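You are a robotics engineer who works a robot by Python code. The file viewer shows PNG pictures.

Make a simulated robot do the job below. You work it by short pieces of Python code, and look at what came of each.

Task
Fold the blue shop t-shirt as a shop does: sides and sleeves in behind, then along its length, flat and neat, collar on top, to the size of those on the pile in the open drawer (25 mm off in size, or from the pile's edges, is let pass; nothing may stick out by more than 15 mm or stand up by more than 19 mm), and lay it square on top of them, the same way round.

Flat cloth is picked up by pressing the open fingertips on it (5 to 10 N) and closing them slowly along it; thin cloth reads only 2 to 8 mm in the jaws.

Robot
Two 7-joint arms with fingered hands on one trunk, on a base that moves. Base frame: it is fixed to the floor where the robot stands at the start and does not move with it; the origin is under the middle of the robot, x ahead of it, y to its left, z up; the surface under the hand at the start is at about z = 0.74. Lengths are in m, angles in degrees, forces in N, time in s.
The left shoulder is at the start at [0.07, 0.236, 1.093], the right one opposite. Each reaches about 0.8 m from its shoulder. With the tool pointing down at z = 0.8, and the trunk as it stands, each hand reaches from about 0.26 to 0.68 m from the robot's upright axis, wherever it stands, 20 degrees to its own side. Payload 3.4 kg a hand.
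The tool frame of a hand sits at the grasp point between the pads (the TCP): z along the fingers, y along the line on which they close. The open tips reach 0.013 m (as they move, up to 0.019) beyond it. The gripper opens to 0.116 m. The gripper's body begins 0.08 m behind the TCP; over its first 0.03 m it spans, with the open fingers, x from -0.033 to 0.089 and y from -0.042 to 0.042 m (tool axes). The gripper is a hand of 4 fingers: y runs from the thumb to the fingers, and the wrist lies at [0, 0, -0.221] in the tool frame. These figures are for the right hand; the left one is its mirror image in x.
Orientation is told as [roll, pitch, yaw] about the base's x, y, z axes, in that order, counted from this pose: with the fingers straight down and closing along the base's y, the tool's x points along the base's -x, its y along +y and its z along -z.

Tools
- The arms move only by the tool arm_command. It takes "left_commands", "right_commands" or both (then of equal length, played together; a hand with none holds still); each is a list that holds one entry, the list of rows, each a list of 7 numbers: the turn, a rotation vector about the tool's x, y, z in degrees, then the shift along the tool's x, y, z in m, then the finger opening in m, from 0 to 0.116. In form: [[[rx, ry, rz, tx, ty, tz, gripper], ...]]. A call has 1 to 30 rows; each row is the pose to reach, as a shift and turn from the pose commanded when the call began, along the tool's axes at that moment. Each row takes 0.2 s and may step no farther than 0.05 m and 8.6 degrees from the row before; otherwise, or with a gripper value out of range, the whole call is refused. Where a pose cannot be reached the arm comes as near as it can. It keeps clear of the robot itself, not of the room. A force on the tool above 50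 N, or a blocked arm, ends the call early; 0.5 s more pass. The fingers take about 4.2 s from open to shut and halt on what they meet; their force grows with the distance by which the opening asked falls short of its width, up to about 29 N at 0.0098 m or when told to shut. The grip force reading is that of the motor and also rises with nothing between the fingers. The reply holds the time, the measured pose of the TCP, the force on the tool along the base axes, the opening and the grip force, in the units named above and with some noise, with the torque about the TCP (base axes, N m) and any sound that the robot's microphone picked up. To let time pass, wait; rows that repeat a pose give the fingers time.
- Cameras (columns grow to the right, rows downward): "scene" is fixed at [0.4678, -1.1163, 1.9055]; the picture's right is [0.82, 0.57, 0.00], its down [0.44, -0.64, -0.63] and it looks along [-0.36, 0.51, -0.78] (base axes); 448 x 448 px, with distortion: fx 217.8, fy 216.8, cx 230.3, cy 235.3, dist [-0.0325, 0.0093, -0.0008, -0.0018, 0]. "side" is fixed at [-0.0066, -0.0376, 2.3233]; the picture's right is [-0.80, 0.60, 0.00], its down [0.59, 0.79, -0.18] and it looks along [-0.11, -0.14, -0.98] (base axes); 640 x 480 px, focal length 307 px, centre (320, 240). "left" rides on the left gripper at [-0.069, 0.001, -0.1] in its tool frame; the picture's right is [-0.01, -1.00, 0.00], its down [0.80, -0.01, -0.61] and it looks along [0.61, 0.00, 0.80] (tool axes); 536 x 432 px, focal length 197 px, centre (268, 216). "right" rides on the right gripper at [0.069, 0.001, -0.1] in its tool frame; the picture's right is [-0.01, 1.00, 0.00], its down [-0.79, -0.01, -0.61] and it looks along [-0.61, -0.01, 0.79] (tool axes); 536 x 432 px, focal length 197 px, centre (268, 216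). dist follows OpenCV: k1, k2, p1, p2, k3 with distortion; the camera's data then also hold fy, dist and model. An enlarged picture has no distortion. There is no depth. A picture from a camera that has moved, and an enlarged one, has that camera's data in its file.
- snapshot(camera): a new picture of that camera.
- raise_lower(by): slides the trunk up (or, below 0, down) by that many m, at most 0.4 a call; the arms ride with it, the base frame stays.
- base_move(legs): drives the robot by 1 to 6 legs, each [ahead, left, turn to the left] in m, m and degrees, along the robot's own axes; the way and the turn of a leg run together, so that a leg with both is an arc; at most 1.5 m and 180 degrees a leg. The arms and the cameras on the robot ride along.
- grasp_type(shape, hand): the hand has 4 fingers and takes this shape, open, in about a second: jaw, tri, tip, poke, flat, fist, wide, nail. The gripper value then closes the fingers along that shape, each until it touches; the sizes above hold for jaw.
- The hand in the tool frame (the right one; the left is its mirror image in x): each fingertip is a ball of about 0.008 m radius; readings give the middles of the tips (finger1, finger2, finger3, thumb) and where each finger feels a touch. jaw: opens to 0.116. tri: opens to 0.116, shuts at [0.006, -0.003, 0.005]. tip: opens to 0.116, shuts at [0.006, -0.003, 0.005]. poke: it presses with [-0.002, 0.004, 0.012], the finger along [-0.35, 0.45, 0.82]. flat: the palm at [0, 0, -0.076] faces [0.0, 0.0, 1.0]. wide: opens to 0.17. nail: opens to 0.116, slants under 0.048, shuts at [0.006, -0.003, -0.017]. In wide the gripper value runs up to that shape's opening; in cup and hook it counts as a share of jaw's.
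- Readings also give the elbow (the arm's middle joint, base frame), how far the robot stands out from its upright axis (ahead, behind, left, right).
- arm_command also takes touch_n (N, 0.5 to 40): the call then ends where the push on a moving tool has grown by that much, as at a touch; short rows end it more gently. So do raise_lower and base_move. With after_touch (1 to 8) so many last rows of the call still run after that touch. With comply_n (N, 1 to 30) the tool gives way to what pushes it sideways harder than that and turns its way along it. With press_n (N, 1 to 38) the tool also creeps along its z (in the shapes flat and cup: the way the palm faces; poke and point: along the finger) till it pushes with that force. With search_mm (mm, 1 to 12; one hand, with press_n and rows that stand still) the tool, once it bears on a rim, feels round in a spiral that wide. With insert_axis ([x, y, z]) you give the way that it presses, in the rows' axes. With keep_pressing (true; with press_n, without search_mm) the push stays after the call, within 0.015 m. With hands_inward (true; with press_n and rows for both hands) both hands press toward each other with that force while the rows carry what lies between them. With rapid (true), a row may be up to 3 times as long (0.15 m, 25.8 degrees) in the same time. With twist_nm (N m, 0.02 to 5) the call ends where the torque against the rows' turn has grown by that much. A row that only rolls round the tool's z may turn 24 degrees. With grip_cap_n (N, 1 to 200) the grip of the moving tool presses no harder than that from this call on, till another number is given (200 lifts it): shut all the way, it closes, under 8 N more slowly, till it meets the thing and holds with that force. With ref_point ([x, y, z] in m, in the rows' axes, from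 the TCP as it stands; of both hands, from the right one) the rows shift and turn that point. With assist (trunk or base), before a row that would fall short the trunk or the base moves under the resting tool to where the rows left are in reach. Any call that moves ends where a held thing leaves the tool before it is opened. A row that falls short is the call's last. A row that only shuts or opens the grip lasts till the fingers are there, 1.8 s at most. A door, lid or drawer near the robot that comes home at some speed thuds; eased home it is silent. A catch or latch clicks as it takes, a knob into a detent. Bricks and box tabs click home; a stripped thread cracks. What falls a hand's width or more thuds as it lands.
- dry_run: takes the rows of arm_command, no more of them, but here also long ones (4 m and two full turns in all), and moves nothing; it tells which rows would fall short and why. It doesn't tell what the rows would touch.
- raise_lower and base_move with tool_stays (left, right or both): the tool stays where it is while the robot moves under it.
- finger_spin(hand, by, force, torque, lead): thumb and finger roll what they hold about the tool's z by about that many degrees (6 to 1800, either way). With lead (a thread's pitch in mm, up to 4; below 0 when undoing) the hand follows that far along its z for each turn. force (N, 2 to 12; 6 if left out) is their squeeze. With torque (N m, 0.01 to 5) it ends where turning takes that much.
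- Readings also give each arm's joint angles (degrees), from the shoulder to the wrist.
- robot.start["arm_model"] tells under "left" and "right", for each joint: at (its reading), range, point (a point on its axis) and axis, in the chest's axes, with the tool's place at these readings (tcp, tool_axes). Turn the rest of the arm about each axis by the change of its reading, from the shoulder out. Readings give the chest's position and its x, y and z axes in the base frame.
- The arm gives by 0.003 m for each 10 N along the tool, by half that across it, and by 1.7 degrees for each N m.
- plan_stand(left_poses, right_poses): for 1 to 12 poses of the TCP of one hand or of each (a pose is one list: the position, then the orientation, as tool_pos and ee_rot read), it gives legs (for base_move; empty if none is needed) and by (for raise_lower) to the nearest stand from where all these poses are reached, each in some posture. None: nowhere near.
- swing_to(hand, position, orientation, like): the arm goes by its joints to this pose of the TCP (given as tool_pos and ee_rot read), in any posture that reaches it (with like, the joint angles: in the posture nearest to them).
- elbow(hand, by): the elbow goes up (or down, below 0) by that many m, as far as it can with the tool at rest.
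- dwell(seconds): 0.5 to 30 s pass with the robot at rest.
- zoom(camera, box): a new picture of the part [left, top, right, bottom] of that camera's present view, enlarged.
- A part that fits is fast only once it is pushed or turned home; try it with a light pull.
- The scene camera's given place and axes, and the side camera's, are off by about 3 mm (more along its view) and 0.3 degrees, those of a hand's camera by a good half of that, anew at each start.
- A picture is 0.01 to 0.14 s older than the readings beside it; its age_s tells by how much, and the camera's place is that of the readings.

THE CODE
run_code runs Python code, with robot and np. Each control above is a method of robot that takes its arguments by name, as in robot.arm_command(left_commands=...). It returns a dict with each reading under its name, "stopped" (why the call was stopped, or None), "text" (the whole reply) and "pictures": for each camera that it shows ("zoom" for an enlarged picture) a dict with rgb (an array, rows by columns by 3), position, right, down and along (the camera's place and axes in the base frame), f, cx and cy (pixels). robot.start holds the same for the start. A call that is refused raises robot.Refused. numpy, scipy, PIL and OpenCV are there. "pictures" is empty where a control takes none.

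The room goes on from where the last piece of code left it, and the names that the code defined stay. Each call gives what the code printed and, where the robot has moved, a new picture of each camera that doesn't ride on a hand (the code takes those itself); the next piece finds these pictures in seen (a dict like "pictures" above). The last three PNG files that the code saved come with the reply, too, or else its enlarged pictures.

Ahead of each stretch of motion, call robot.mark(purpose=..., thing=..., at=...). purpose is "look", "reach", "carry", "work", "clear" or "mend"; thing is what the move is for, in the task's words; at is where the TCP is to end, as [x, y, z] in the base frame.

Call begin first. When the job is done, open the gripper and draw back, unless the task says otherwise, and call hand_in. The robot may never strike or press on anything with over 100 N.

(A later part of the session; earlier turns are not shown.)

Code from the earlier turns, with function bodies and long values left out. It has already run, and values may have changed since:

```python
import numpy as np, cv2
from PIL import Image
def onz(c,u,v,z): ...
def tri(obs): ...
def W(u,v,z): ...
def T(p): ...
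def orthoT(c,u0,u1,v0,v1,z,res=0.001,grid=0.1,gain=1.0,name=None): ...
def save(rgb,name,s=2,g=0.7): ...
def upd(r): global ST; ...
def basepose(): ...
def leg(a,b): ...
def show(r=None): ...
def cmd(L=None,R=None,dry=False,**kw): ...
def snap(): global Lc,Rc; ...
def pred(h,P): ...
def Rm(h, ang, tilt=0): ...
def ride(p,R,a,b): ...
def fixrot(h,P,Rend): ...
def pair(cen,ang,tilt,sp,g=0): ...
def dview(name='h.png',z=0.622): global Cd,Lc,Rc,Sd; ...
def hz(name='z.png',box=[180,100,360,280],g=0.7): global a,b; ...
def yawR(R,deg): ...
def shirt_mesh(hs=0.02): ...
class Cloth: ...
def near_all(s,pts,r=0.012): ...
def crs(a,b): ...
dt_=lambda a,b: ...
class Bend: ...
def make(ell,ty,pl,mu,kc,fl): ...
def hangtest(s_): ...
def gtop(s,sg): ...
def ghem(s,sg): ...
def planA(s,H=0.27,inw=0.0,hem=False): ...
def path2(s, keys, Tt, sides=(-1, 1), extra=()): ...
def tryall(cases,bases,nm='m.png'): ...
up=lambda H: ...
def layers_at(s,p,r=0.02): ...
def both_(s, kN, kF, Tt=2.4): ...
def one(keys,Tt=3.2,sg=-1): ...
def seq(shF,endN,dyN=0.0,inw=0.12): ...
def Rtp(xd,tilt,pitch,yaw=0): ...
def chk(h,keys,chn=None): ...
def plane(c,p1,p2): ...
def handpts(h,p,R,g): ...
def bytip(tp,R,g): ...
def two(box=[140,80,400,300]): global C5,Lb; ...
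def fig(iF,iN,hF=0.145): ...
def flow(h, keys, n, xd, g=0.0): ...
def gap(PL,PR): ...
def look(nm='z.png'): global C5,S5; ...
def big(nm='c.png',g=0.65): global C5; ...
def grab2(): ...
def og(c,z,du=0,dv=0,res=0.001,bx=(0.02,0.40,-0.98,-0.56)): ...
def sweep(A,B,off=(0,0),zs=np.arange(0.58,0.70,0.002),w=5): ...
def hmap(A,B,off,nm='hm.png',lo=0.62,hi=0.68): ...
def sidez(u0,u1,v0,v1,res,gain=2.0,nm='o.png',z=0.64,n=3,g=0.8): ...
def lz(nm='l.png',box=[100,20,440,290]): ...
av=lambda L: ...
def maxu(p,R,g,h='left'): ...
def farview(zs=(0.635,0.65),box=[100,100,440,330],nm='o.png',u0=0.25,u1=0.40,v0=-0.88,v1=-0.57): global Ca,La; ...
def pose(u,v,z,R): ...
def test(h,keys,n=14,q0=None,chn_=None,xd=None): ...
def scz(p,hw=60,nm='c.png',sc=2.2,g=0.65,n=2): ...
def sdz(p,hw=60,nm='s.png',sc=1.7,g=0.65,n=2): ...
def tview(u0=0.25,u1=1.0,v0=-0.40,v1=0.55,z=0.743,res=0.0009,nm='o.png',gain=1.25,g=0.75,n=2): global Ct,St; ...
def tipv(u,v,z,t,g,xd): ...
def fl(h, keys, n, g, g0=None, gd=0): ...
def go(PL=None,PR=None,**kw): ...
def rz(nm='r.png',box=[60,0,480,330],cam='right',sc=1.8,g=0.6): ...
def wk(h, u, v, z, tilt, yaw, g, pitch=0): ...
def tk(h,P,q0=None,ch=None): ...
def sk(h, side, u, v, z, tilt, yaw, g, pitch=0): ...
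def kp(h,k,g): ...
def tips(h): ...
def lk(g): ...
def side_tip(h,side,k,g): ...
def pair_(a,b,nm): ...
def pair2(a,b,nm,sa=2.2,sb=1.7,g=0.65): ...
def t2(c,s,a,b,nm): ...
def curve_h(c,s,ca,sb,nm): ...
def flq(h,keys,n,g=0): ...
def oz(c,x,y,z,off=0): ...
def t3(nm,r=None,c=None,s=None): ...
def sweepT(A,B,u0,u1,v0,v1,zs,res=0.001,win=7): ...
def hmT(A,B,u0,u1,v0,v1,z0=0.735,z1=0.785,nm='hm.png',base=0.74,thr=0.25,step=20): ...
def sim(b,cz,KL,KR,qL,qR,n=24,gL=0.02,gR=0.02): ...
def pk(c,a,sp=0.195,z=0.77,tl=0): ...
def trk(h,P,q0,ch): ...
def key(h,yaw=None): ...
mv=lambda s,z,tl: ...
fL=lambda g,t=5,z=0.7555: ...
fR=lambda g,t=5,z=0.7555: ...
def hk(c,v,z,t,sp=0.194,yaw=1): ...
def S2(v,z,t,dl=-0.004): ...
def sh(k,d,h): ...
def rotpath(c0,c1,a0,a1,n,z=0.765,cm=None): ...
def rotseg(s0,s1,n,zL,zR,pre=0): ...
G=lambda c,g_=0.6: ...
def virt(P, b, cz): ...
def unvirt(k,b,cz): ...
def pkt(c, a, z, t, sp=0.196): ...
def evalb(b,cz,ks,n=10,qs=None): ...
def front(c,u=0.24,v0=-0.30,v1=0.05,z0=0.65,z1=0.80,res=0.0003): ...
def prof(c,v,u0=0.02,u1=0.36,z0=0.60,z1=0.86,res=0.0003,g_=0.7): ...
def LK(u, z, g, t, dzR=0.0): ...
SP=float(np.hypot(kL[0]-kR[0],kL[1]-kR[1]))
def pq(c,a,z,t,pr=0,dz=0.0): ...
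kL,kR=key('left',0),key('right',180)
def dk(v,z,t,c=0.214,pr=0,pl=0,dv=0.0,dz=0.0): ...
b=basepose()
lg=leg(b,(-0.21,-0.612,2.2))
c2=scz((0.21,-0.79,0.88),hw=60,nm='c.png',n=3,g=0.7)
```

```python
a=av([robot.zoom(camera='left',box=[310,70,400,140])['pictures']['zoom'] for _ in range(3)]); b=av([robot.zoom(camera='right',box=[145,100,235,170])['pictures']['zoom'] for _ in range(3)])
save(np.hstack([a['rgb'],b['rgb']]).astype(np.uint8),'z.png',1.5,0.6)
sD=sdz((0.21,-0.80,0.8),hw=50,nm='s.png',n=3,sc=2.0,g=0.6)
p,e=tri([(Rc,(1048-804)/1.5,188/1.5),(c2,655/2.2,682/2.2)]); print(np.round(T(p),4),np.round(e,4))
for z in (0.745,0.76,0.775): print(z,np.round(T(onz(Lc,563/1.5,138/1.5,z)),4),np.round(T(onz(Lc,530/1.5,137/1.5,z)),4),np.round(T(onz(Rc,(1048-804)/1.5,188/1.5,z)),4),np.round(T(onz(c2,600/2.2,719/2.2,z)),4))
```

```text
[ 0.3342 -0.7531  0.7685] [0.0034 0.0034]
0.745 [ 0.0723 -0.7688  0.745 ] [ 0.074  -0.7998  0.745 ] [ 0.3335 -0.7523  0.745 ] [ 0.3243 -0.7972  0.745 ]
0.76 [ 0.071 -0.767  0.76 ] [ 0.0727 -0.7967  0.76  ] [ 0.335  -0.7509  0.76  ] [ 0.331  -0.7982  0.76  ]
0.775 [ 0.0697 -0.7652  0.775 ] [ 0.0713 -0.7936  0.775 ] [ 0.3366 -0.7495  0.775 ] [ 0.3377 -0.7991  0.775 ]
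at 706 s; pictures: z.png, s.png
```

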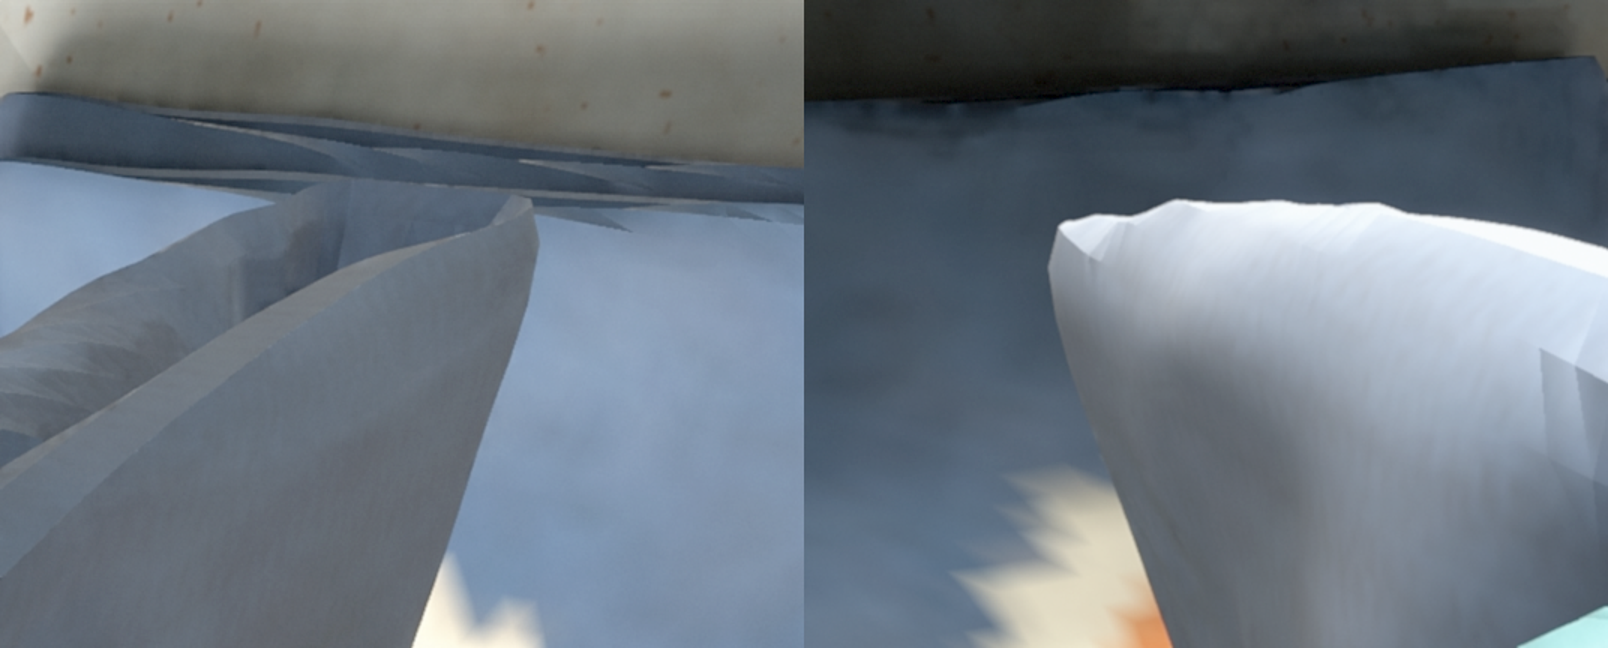

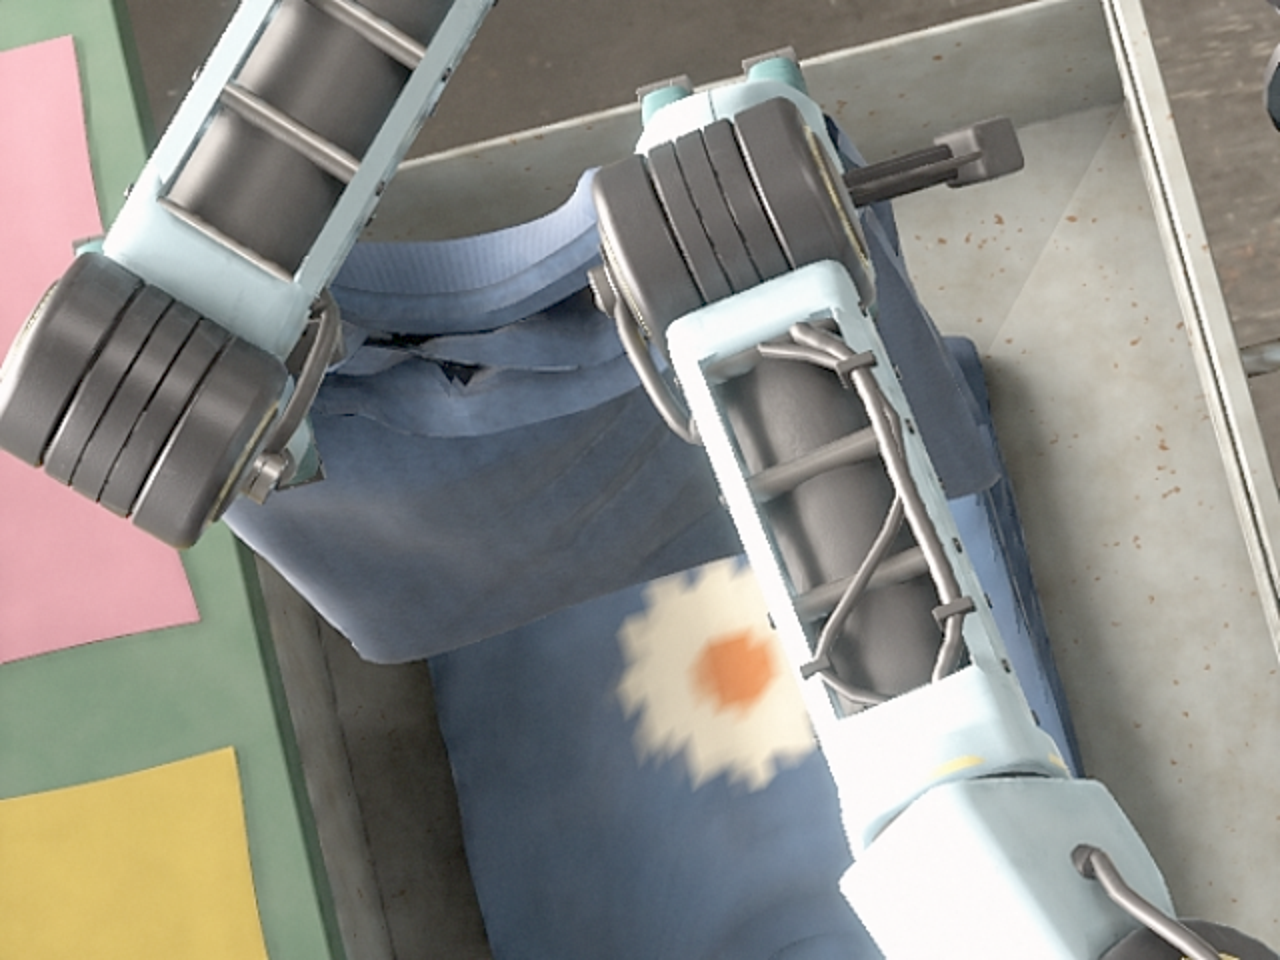

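```python
p,e=tri([(Lc,563/1.5,138/1.5),(sD,1000/2,480/2)]); print('near',np.round(T(p),4),np.round(e,4))
p,e=tri([(Rc,(1048-804)/1.5,188/1.5),(sD,365/2,658/2)]); print('far',np.round(T(p),4),np.round(e,4))
kL,kR=key('left',0),key('right',180)
k1=[(kL,kR),dk(-0.88,0.985,38,c=0.219,pr=6),dk(-0.925,0.93,41,c=0.222,pr=7),dk(-0.922,0.897,41,c=0.222,pr=8),dk(-0.885,0.880,41,c=0.221,pr=9),dk(-0.83,0.843,41,c=0.219,pr=11),dk(-0.77,0.788,41,c=0.217,pr=13)]
k1b=[k1[-1],dk(-0.72,0.735,42,c=0.214,pr=15),dk(-0.68,0.69,44,c=0.212,pr=15),dk(-0.66,0.668,45,c=0.211,pr=15)]
PL=fl('left',[k[0] for k in k1],27,0); PR=fl('right',[k[1] for k in k1],27,0)
print(cmd(PL[::2]+fl('left',[k[0] for k in k1b],10,0),PR[::2]+fl('right',[k[1] for k in k1b],10,0),dry=True)['text'].split('left fingertips')[0][:300])
robot.mark(purpose='carry',thing='blue shop t-shirt',at=[float(x) for x in k1b[-1][0][:3] and W(*k1b[-1][0][:3])])
r=go(PL,PR)
dview()
big()
```

```text
near [ 0.068  -0.7617  0.8042] [0.0008 0.0008]
far [ 0.3378 -0.7484  0.8142] [0.0039 0.0039]
every row is in reach

t 712.8 stopped None base [-0.207 -0.618  1.9  ] chest z 1.0198 out [0.6, 0.26, 0.3, 0.32]
left T [ 0.1171 -0.7714  0.7877] rot [41.0, 0.0, 158.8] F [ 1.5  0.6 -1.7] w 0.0112 gf 20.2 elb [ 0.087 -0.401  1.16 ] q [ 124.   -2. -128.  113.  117.   -4.   -1.]
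right T [ 0.3177 -0.7709  0.7875] rot [40.5, 13.0, 158.5] F [ 0.8 -0.4 -1.7] w 0.0122 gf 19.8 elb [ 0.134 -0.855  1.095] q [ 110.    8. -128.   83.  -89.   94.  -15.]
at 714 s; pictures: scene, side, h.png, c.png
```

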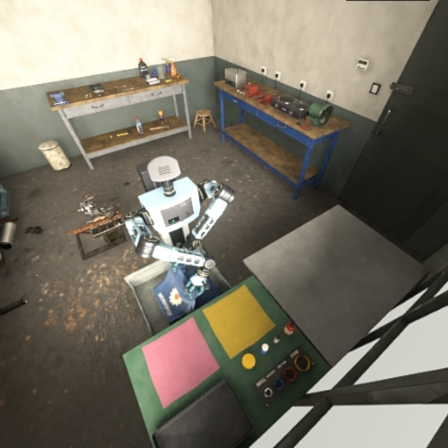

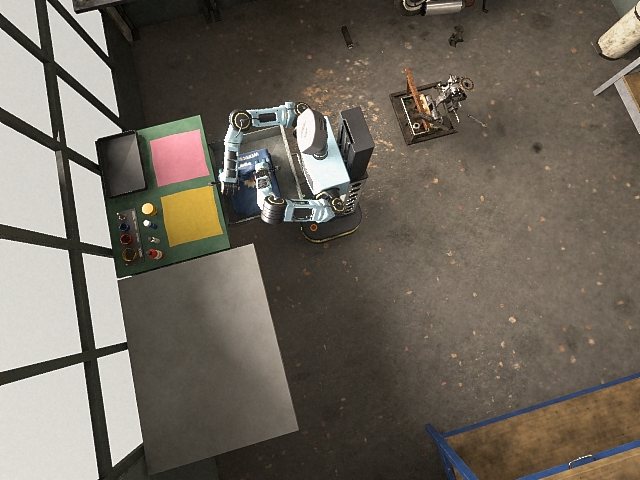

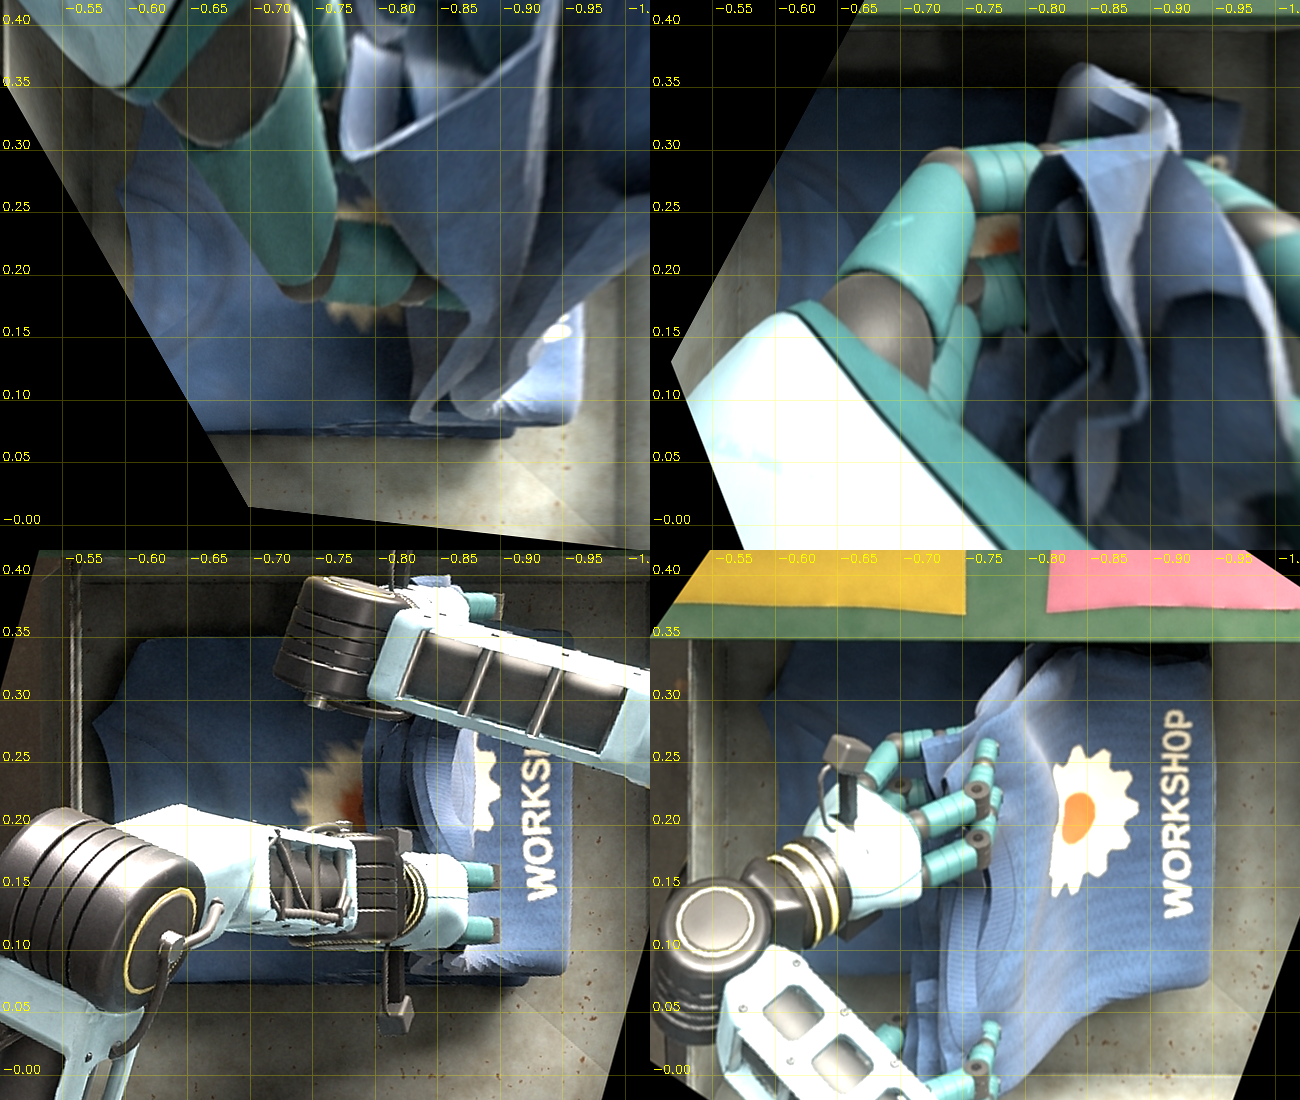

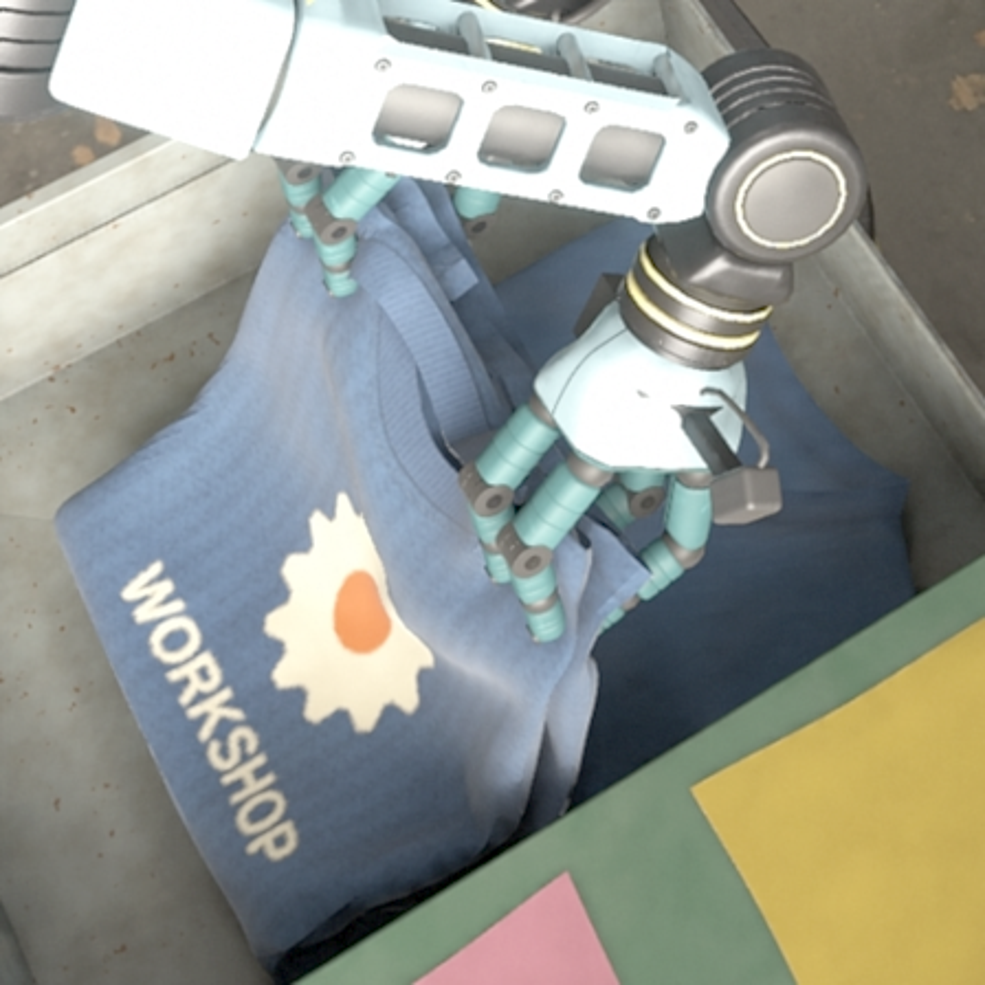

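```python
show(); snap()
save(np.hstack([Lc['rgb'],Rc['rgb']]),'h.png',1.5,0.6)
im=orthoT(G(Rc),0.33,0.45,-0.95,-0.6,0.74,res=0.0004,grid=0.01,gain=1.0); Image.fromarray(im).save('o.png')
print('cam',np.round(T(Rc['position']),3))
box=np.array([(x,y,z) for x in (0.05,0.089) for y in (-0.018,0.018) for z in (-0.085,-0.125)])
for pr in (15,18,21):
    k=dk(-0.657,0.668,45,c=0.211,pr=pr)[1]; p,R,_=kp('right',k,0); Q=np.array([T(p+R@q) for q in box]); print(pr,np.round(Q[Q[:,0]>0.36],3).tolist())
```

```text
t 712.8 stopped None base [-0.207 -0.618  1.9  ] chest z 1.0198 out [0.6, 0.26, 0.3, 0.32]
left T [ 0.1171 -0.7714  0.7877] rot [41.0, 0.0, 158.8] F [ 1.5  0.6 -1.7] w 0.0112 gf 20.2 elb [ 0.087 -0.401  1.16 ] q [ 124.   -2. -128.  113.  117.   -4.   -1.]
right T [ 0.3177 -0.7709  0.7875] rot [40.5, 13.0, 158.5] F [ 0.8 -0.4 -1.7] w 0.0122 gf 19.8 elb [ 0.134 -0.855  1.095] q [ 110.    8. -128.   83.  -89.   94.  -15.]
cam [ 0.368 -0.706  0.878]
15 [[0.385, -0.584, 0.737], [0.378, -0.556, 0.764], [0.379, -0.61, 0.761], [0.372, -0.581, 0.789]]
18 [[0.382, -0.584, 0.741], [0.373, -0.556, 0.767], [0.374, -0.61, 0.765], [0.365, -0.581, 0.792]]
21 [[0.378, -0.584, 0.744], [0.368, -0.556, 0.771], [0.369, -0.61, 0.768]]
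at 714 s; pictures: h.png, o.png
```

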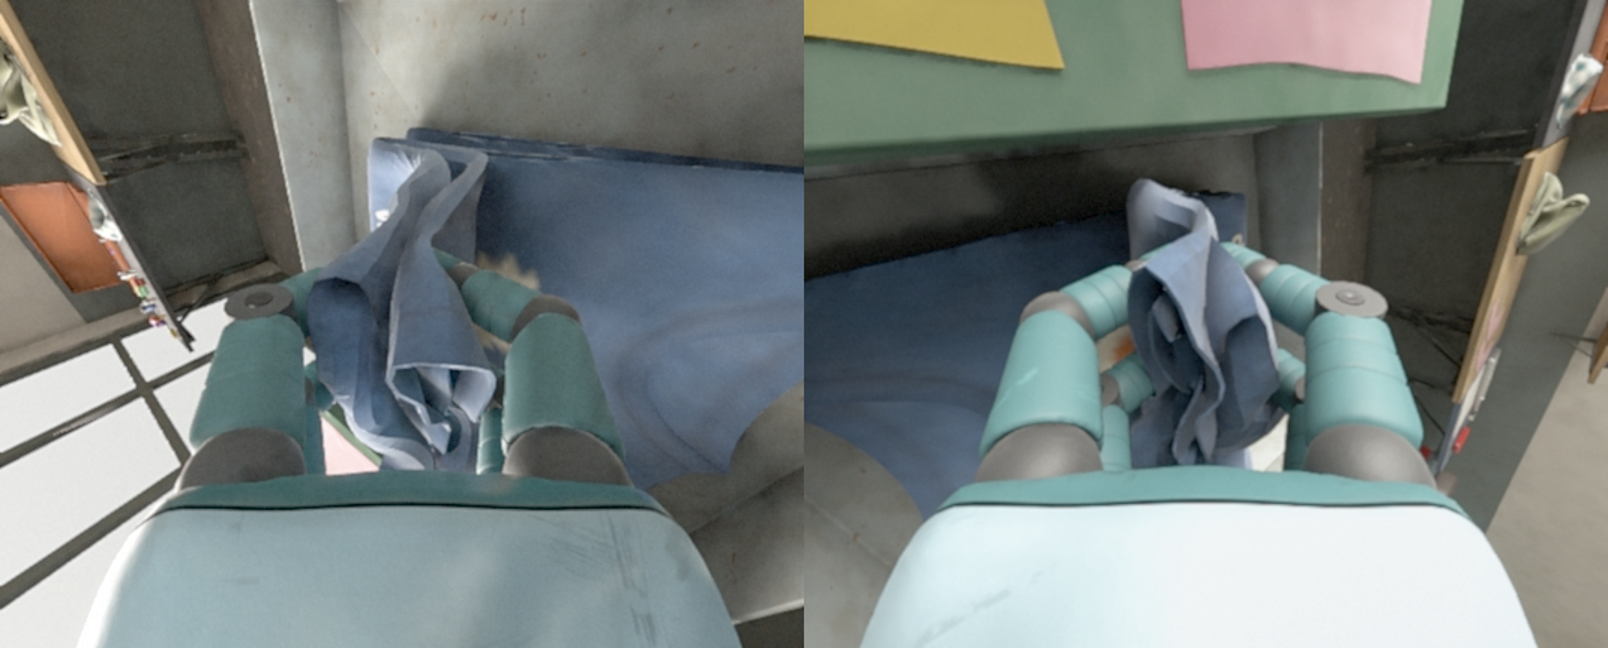

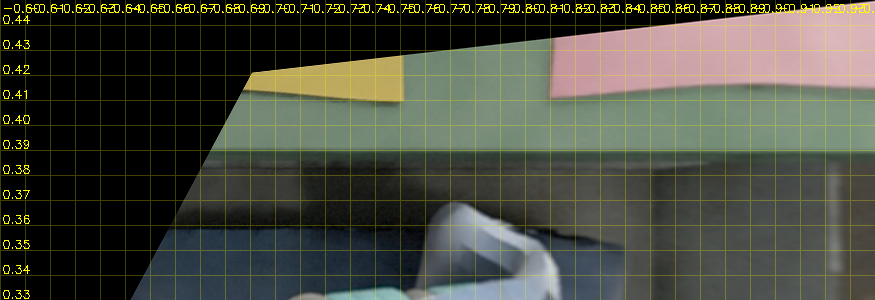

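```python
kL,kR=key('left',0),key('right',180)
k1b=[(kL,kR),dk(-0.722,0.735,42,c=0.214,pr=17),dk(-0.685,0.692,44,c=0.212,pr=19),dk(-0.664,0.670,45,c=0.211,pr=19)]
PL=fl('left',[k[0] for k in k1b],13,0); PR=fl('right',[k[1] for k in k1b],13,0)
robot.mark(purpose='carry',thing='blue shop t-shirt',at=[float(x) for x in PL[-1][0]])
r=go(PL,PR)
dview(z=0.64)
big()
save(np.hstack([Lc['rgb'],Rc['rgb']]),'z.png',1.5,0.55)
```

```text
t 716.7 stopped None base [-0.207 -0.618  1.9  ] chest z 1.0191 out [0.59, 0.26, 0.34, 0.3]
left T [ 0.1101 -0.663   0.67  ] rot [44.9, 0.0, 158.5] F [ 1.4  0.1 -1.6] w 0.0112 gf 19.9 elb [ 0.116 -0.336  1.08 ] q [ 108.   10. -147.  119.  122.   12.  -34.]
right T [ 0.3121 -0.6639  0.6695] rot [45.2, 19.2, 159.0] F [-0.4 -0.7 -1.1] w 0.0122 gf 19.9 elb [ 0.112 -0.736  0.959] q [  80.  -18. -125.   45. -105.   98.  -12.]
at 718 s; pictures: scene, side, h.png, c.png, z.png
```

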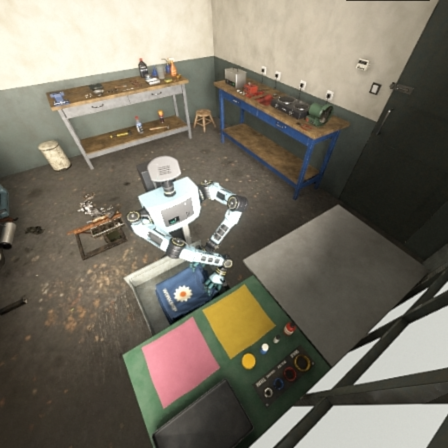

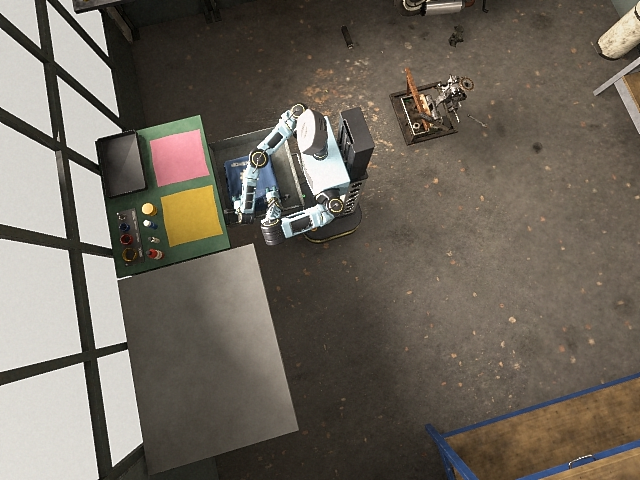

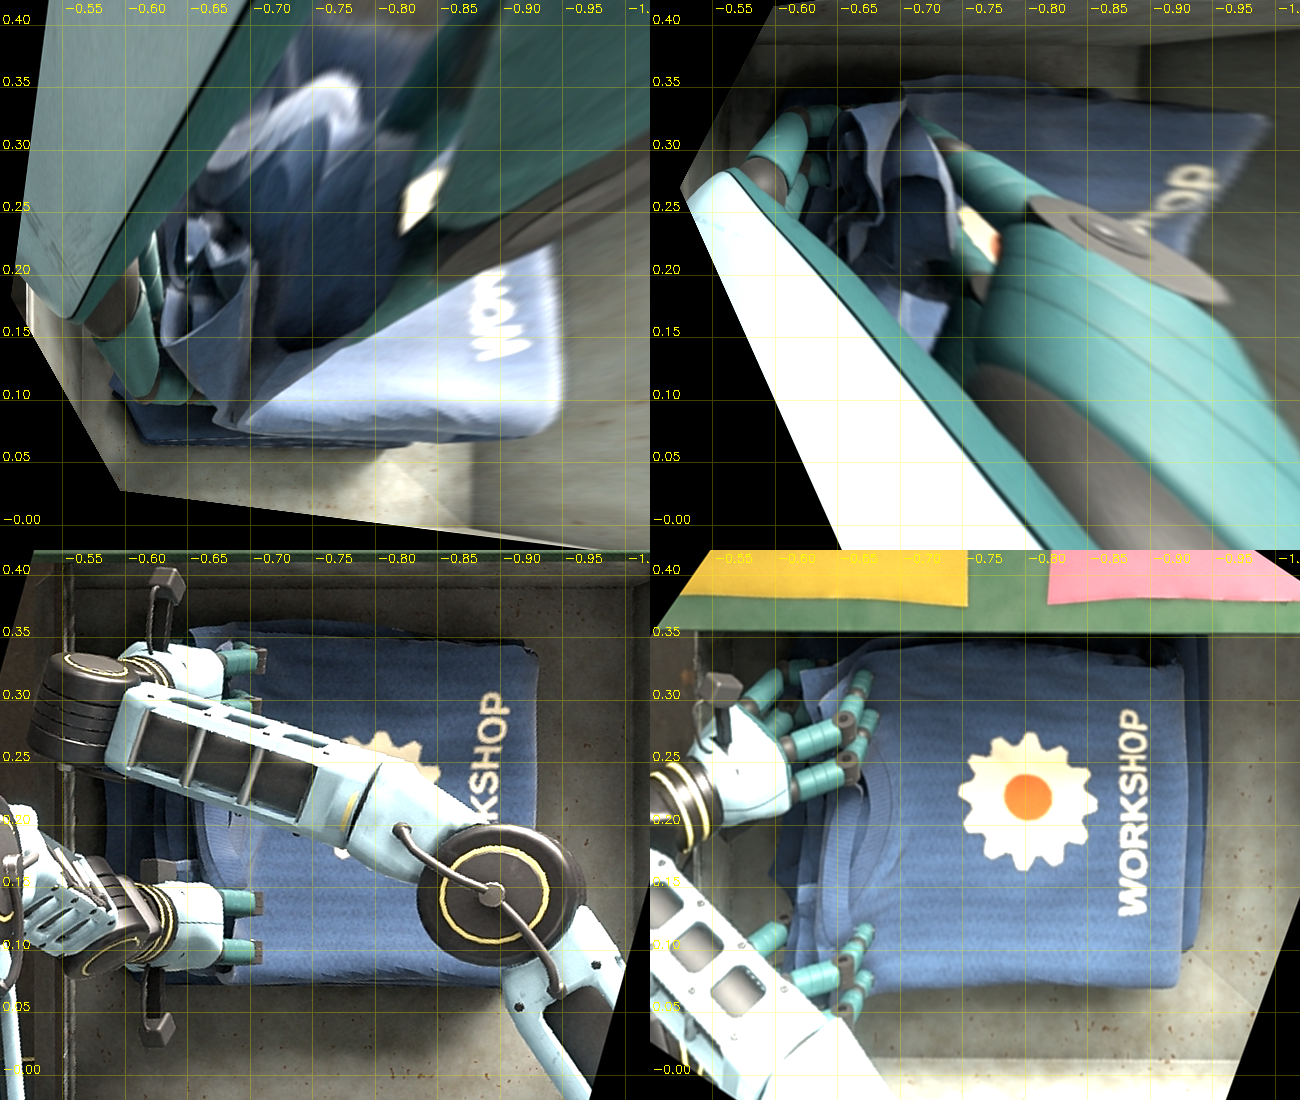

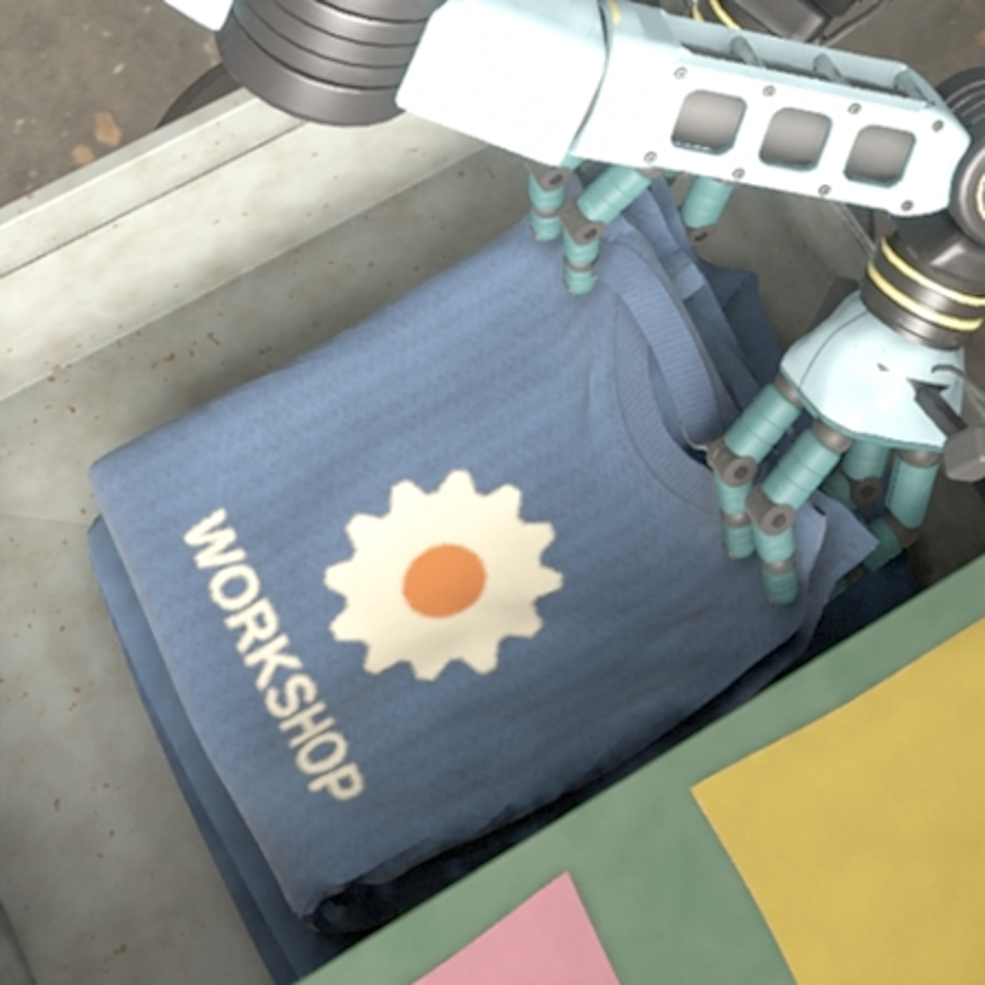

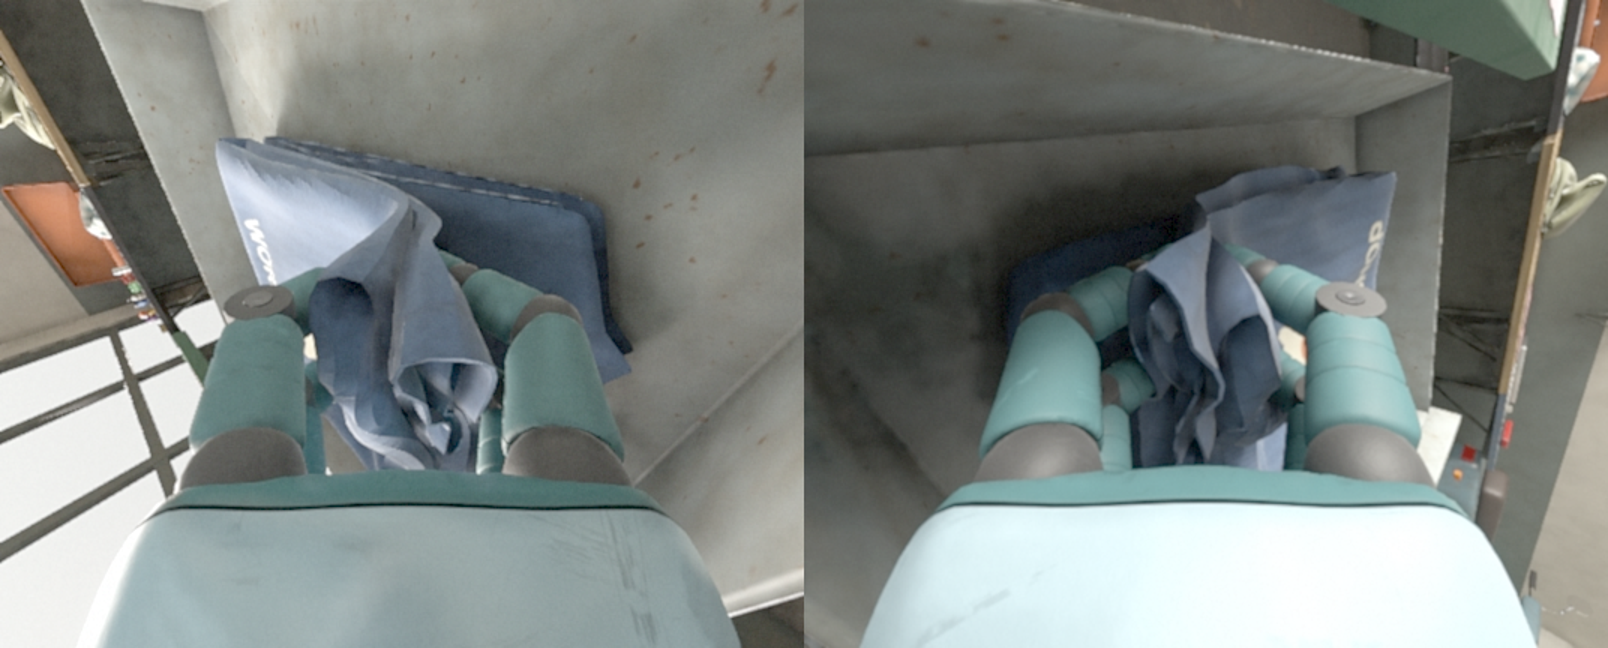

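```python
kL,kR=key('left',0),key('right',180)
kA=[(kL,kR),dk(-0.70,0.712,44,c=0.213,pr=18),dk(-0.775,0.795,43,c=0.217,pr=13),dk(-0.86,0.87,43,c=0.22,pr=10),dk(-0.915,0.915,44,c=0.222,pr=8),dk(-0.937,0.912,44,c=0.222,pr=8)]
kB=[kA[-1],dk(-0.935,0.895,44,c=0.222,pr=8),dk(-0.90,0.877,43,c=0.221,pr=9),dk(-0.848,0.838,43,c=0.219,pr=11),dk(-0.79,0.78,43,c=0.216,pr=13),dk(-0.745,0.727,44,c=0.213,pr=17),dk(-0.713,0.688,46,c=0.211,pr=19),dk(-0.695,0.668,48,c=0.210,pr=19)]
PL=fl('left',[k[0] for k in kA],18,0); PR=fl('right',[k[1] for k in kA],18,0)
QL=fl('left',[k[0] for k in kB],24,0); QR=fl('right',[k[1] for k in kB],24,0)
tx=cmd(PL[1::2]+QL[1::2],PR[1::2]+QR[1::2],dry=True)['text']; print(tx.split('left fingertips')[0][:300])
assert tx.startswith('every row')
robot.mark(purpose='mend',thing='blue shop t-shirt',at=[float(x) for x in QL[-1][0]])
r=go(PL,PR); assert r['stopped'] is None
r=go(QL,QR)
dview(z=0.64)
big()
```

```text
every row is in reach

t 726.8 stopped None base [-0.207 -0.618  1.9  ] chest z 1.0206 out [0.61, 0.26, 0.3, 0.46]
left T [ 0.1216 -0.9382  0.9117] rot [44.0, -0.1, 158.6] F [ 0.6  1.6 -2.2] w 0.0112 gf 20.4 elb [ 0.074 -0.489  1.14 ] q [ 121.  -20. -105.   77.  131.  -30.   -8.]
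right T [ 0.3231 -0.9364  0.9124] rot [44.2, 7.6, 158.8] F [ 0.3 -0.2 -1.7] w 0.0122 gf 19.7 elb [ 0.082 -0.988  1.127] q [ 121.   37. -122.   93. -100.  107.  -39.]
t 732.9 stopped None base [-0.207 -0.618  1.9  ] chest z 1.0198 out [0.59, 0.26, 0.3, 0.3]
left T [ 0.109 -0.694  0.668] rot [47.8, 0.1, 158.8] F [ 1.   0.4 -1.8] w 0.0112 gf 19.6 elb [ 0.121 -0.367  1.075] q [ 107.    3. -147.  115.  122.   18.  -28.]
right T [ 0.3122 -0.695   0.668 ] rot [47.9, 19.2, 158.6] F [ 0.7 -0.1 -1.2] w 0.0122 gf 19.4 elb [ 0.12  -0.754  0.963] q [  81.  -14. -127.   50. -105.   98.  -10.]
at 733 s; pictures: scene, side, h.png, c.png
```

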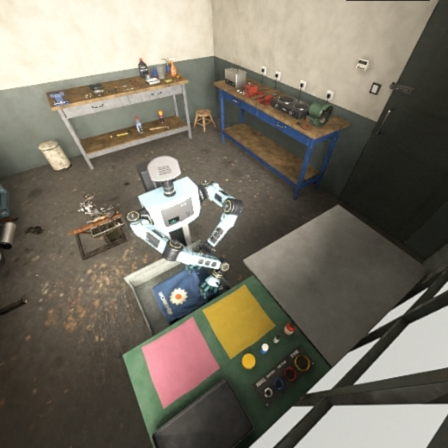

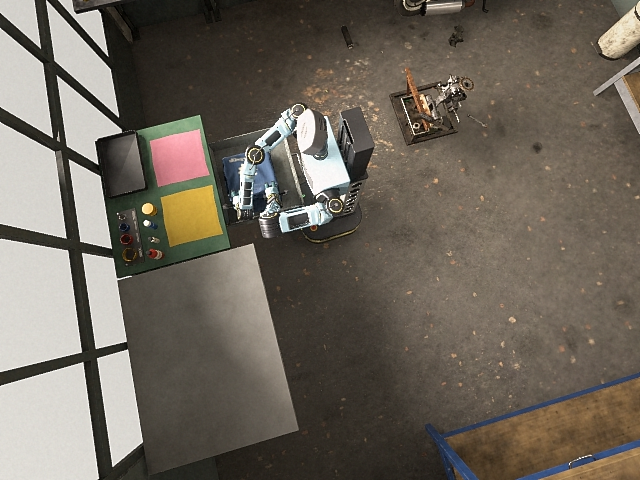

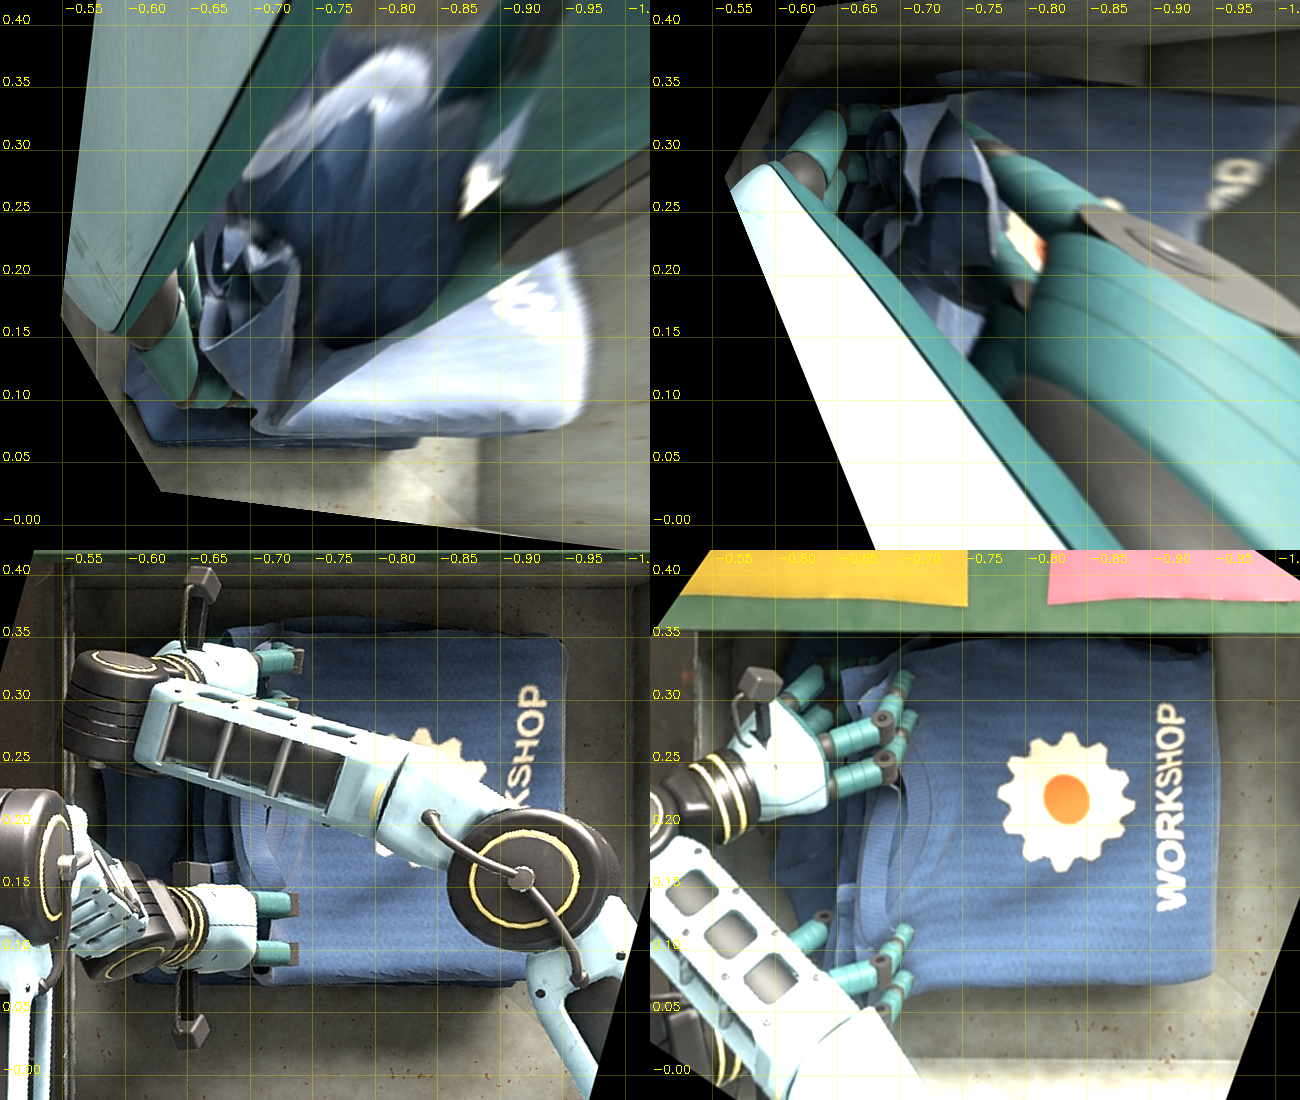

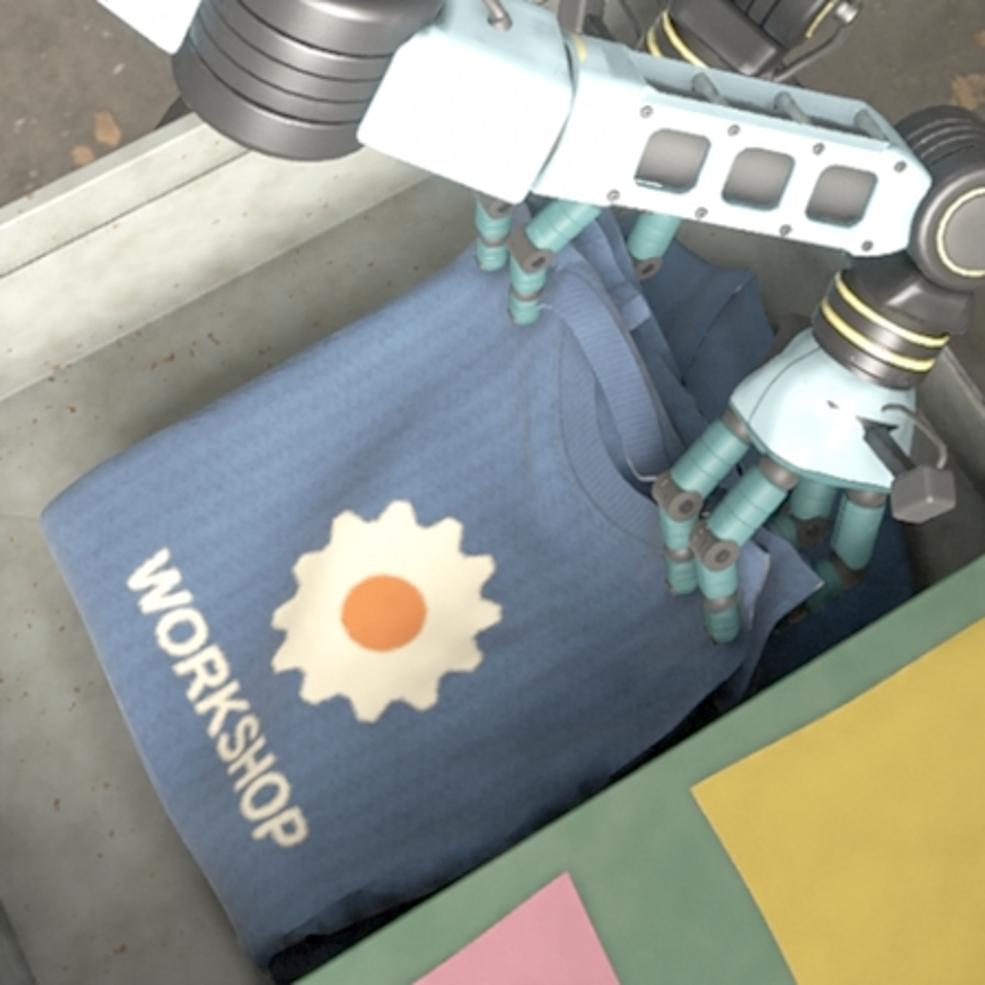

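```python
kL,kR=key('left',0),key('right',180)
g0=0.012
bL=side_tip('left',1,kL,g0); bR=side_tip('right',-1,kR,g0); print(np.round(bL,4),np.round(bR,4))
def BK(v,z,g,t,du=0.0,din=0.0,pr=19,dvL=0.0,dvR=0.0,dzR=0.0):
    # keys from the lower (+v) fingertips' ball centres
    return sk('left',1,bL[0]+du+din,v+dvL,z,t,0,g), sk('right',-1,bR[0]+du-din,v+dvR,z+dzR,-t,180,g,pitch=pr)
seq=[(-0.0025,0.0,0.012,0.0),(-0.005,0.0,0.012,0.0),(-0.005,0.0,0.012,0.017)]+[(-0.005,-0.001*i,0.012+0.0052*i,0.0172+0.0052*i) for i in range(1,6)]+[(-0.005,-0.006,0.043,0.043)]
PL=[];PR=[]
for du,dz,ga,gc in seq:
    l,r_=BK(bL[1],bL[2]+dz,ga,48,du=du,dzR=0.001); PL.append(kp('left',l,gc)); PR.append(kp('right',r_,gc))
robot.mark(purpose='work',thing='blue shop t-shirt',at=[float(x) for x in PL[-1][0]])
r=go(PL,PR)
snap(); hz('z.png',box=[150,110,390,330],g=0.5)
big()
```

```text
[ 0.1091 -0.6883  0.6543] [ 0.3167 -0.6893  0.655 ]
t 735.9 stopped None base [-0.207 -0.618  1.9  ] chest z 1.0198 out [0.58, 0.26, 0.3, 0.3]
left T [ 0.1038 -0.7051  0.6735] rot [48.2, -0.3, 158.8] F [ 0.5  1.9 -1.5] w 0.0416 gf 0.1 elb [ 0.12  -0.377  1.079] q [ 107.    2. -146.  115.  124.   19.  -28.]
right T [ 0.3039 -0.7043  0.6731] rot [48.3, 18.9, 158.8] F [ 1.2 -0.3 -1. ] w 0.0422 gf 0.1 elb [ 0.127 -0.767  0.972] q [  83.  -11. -126.   56. -105.  100.   -8.]
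at 736 s; pictures: scene, side, z.png, c.png
```

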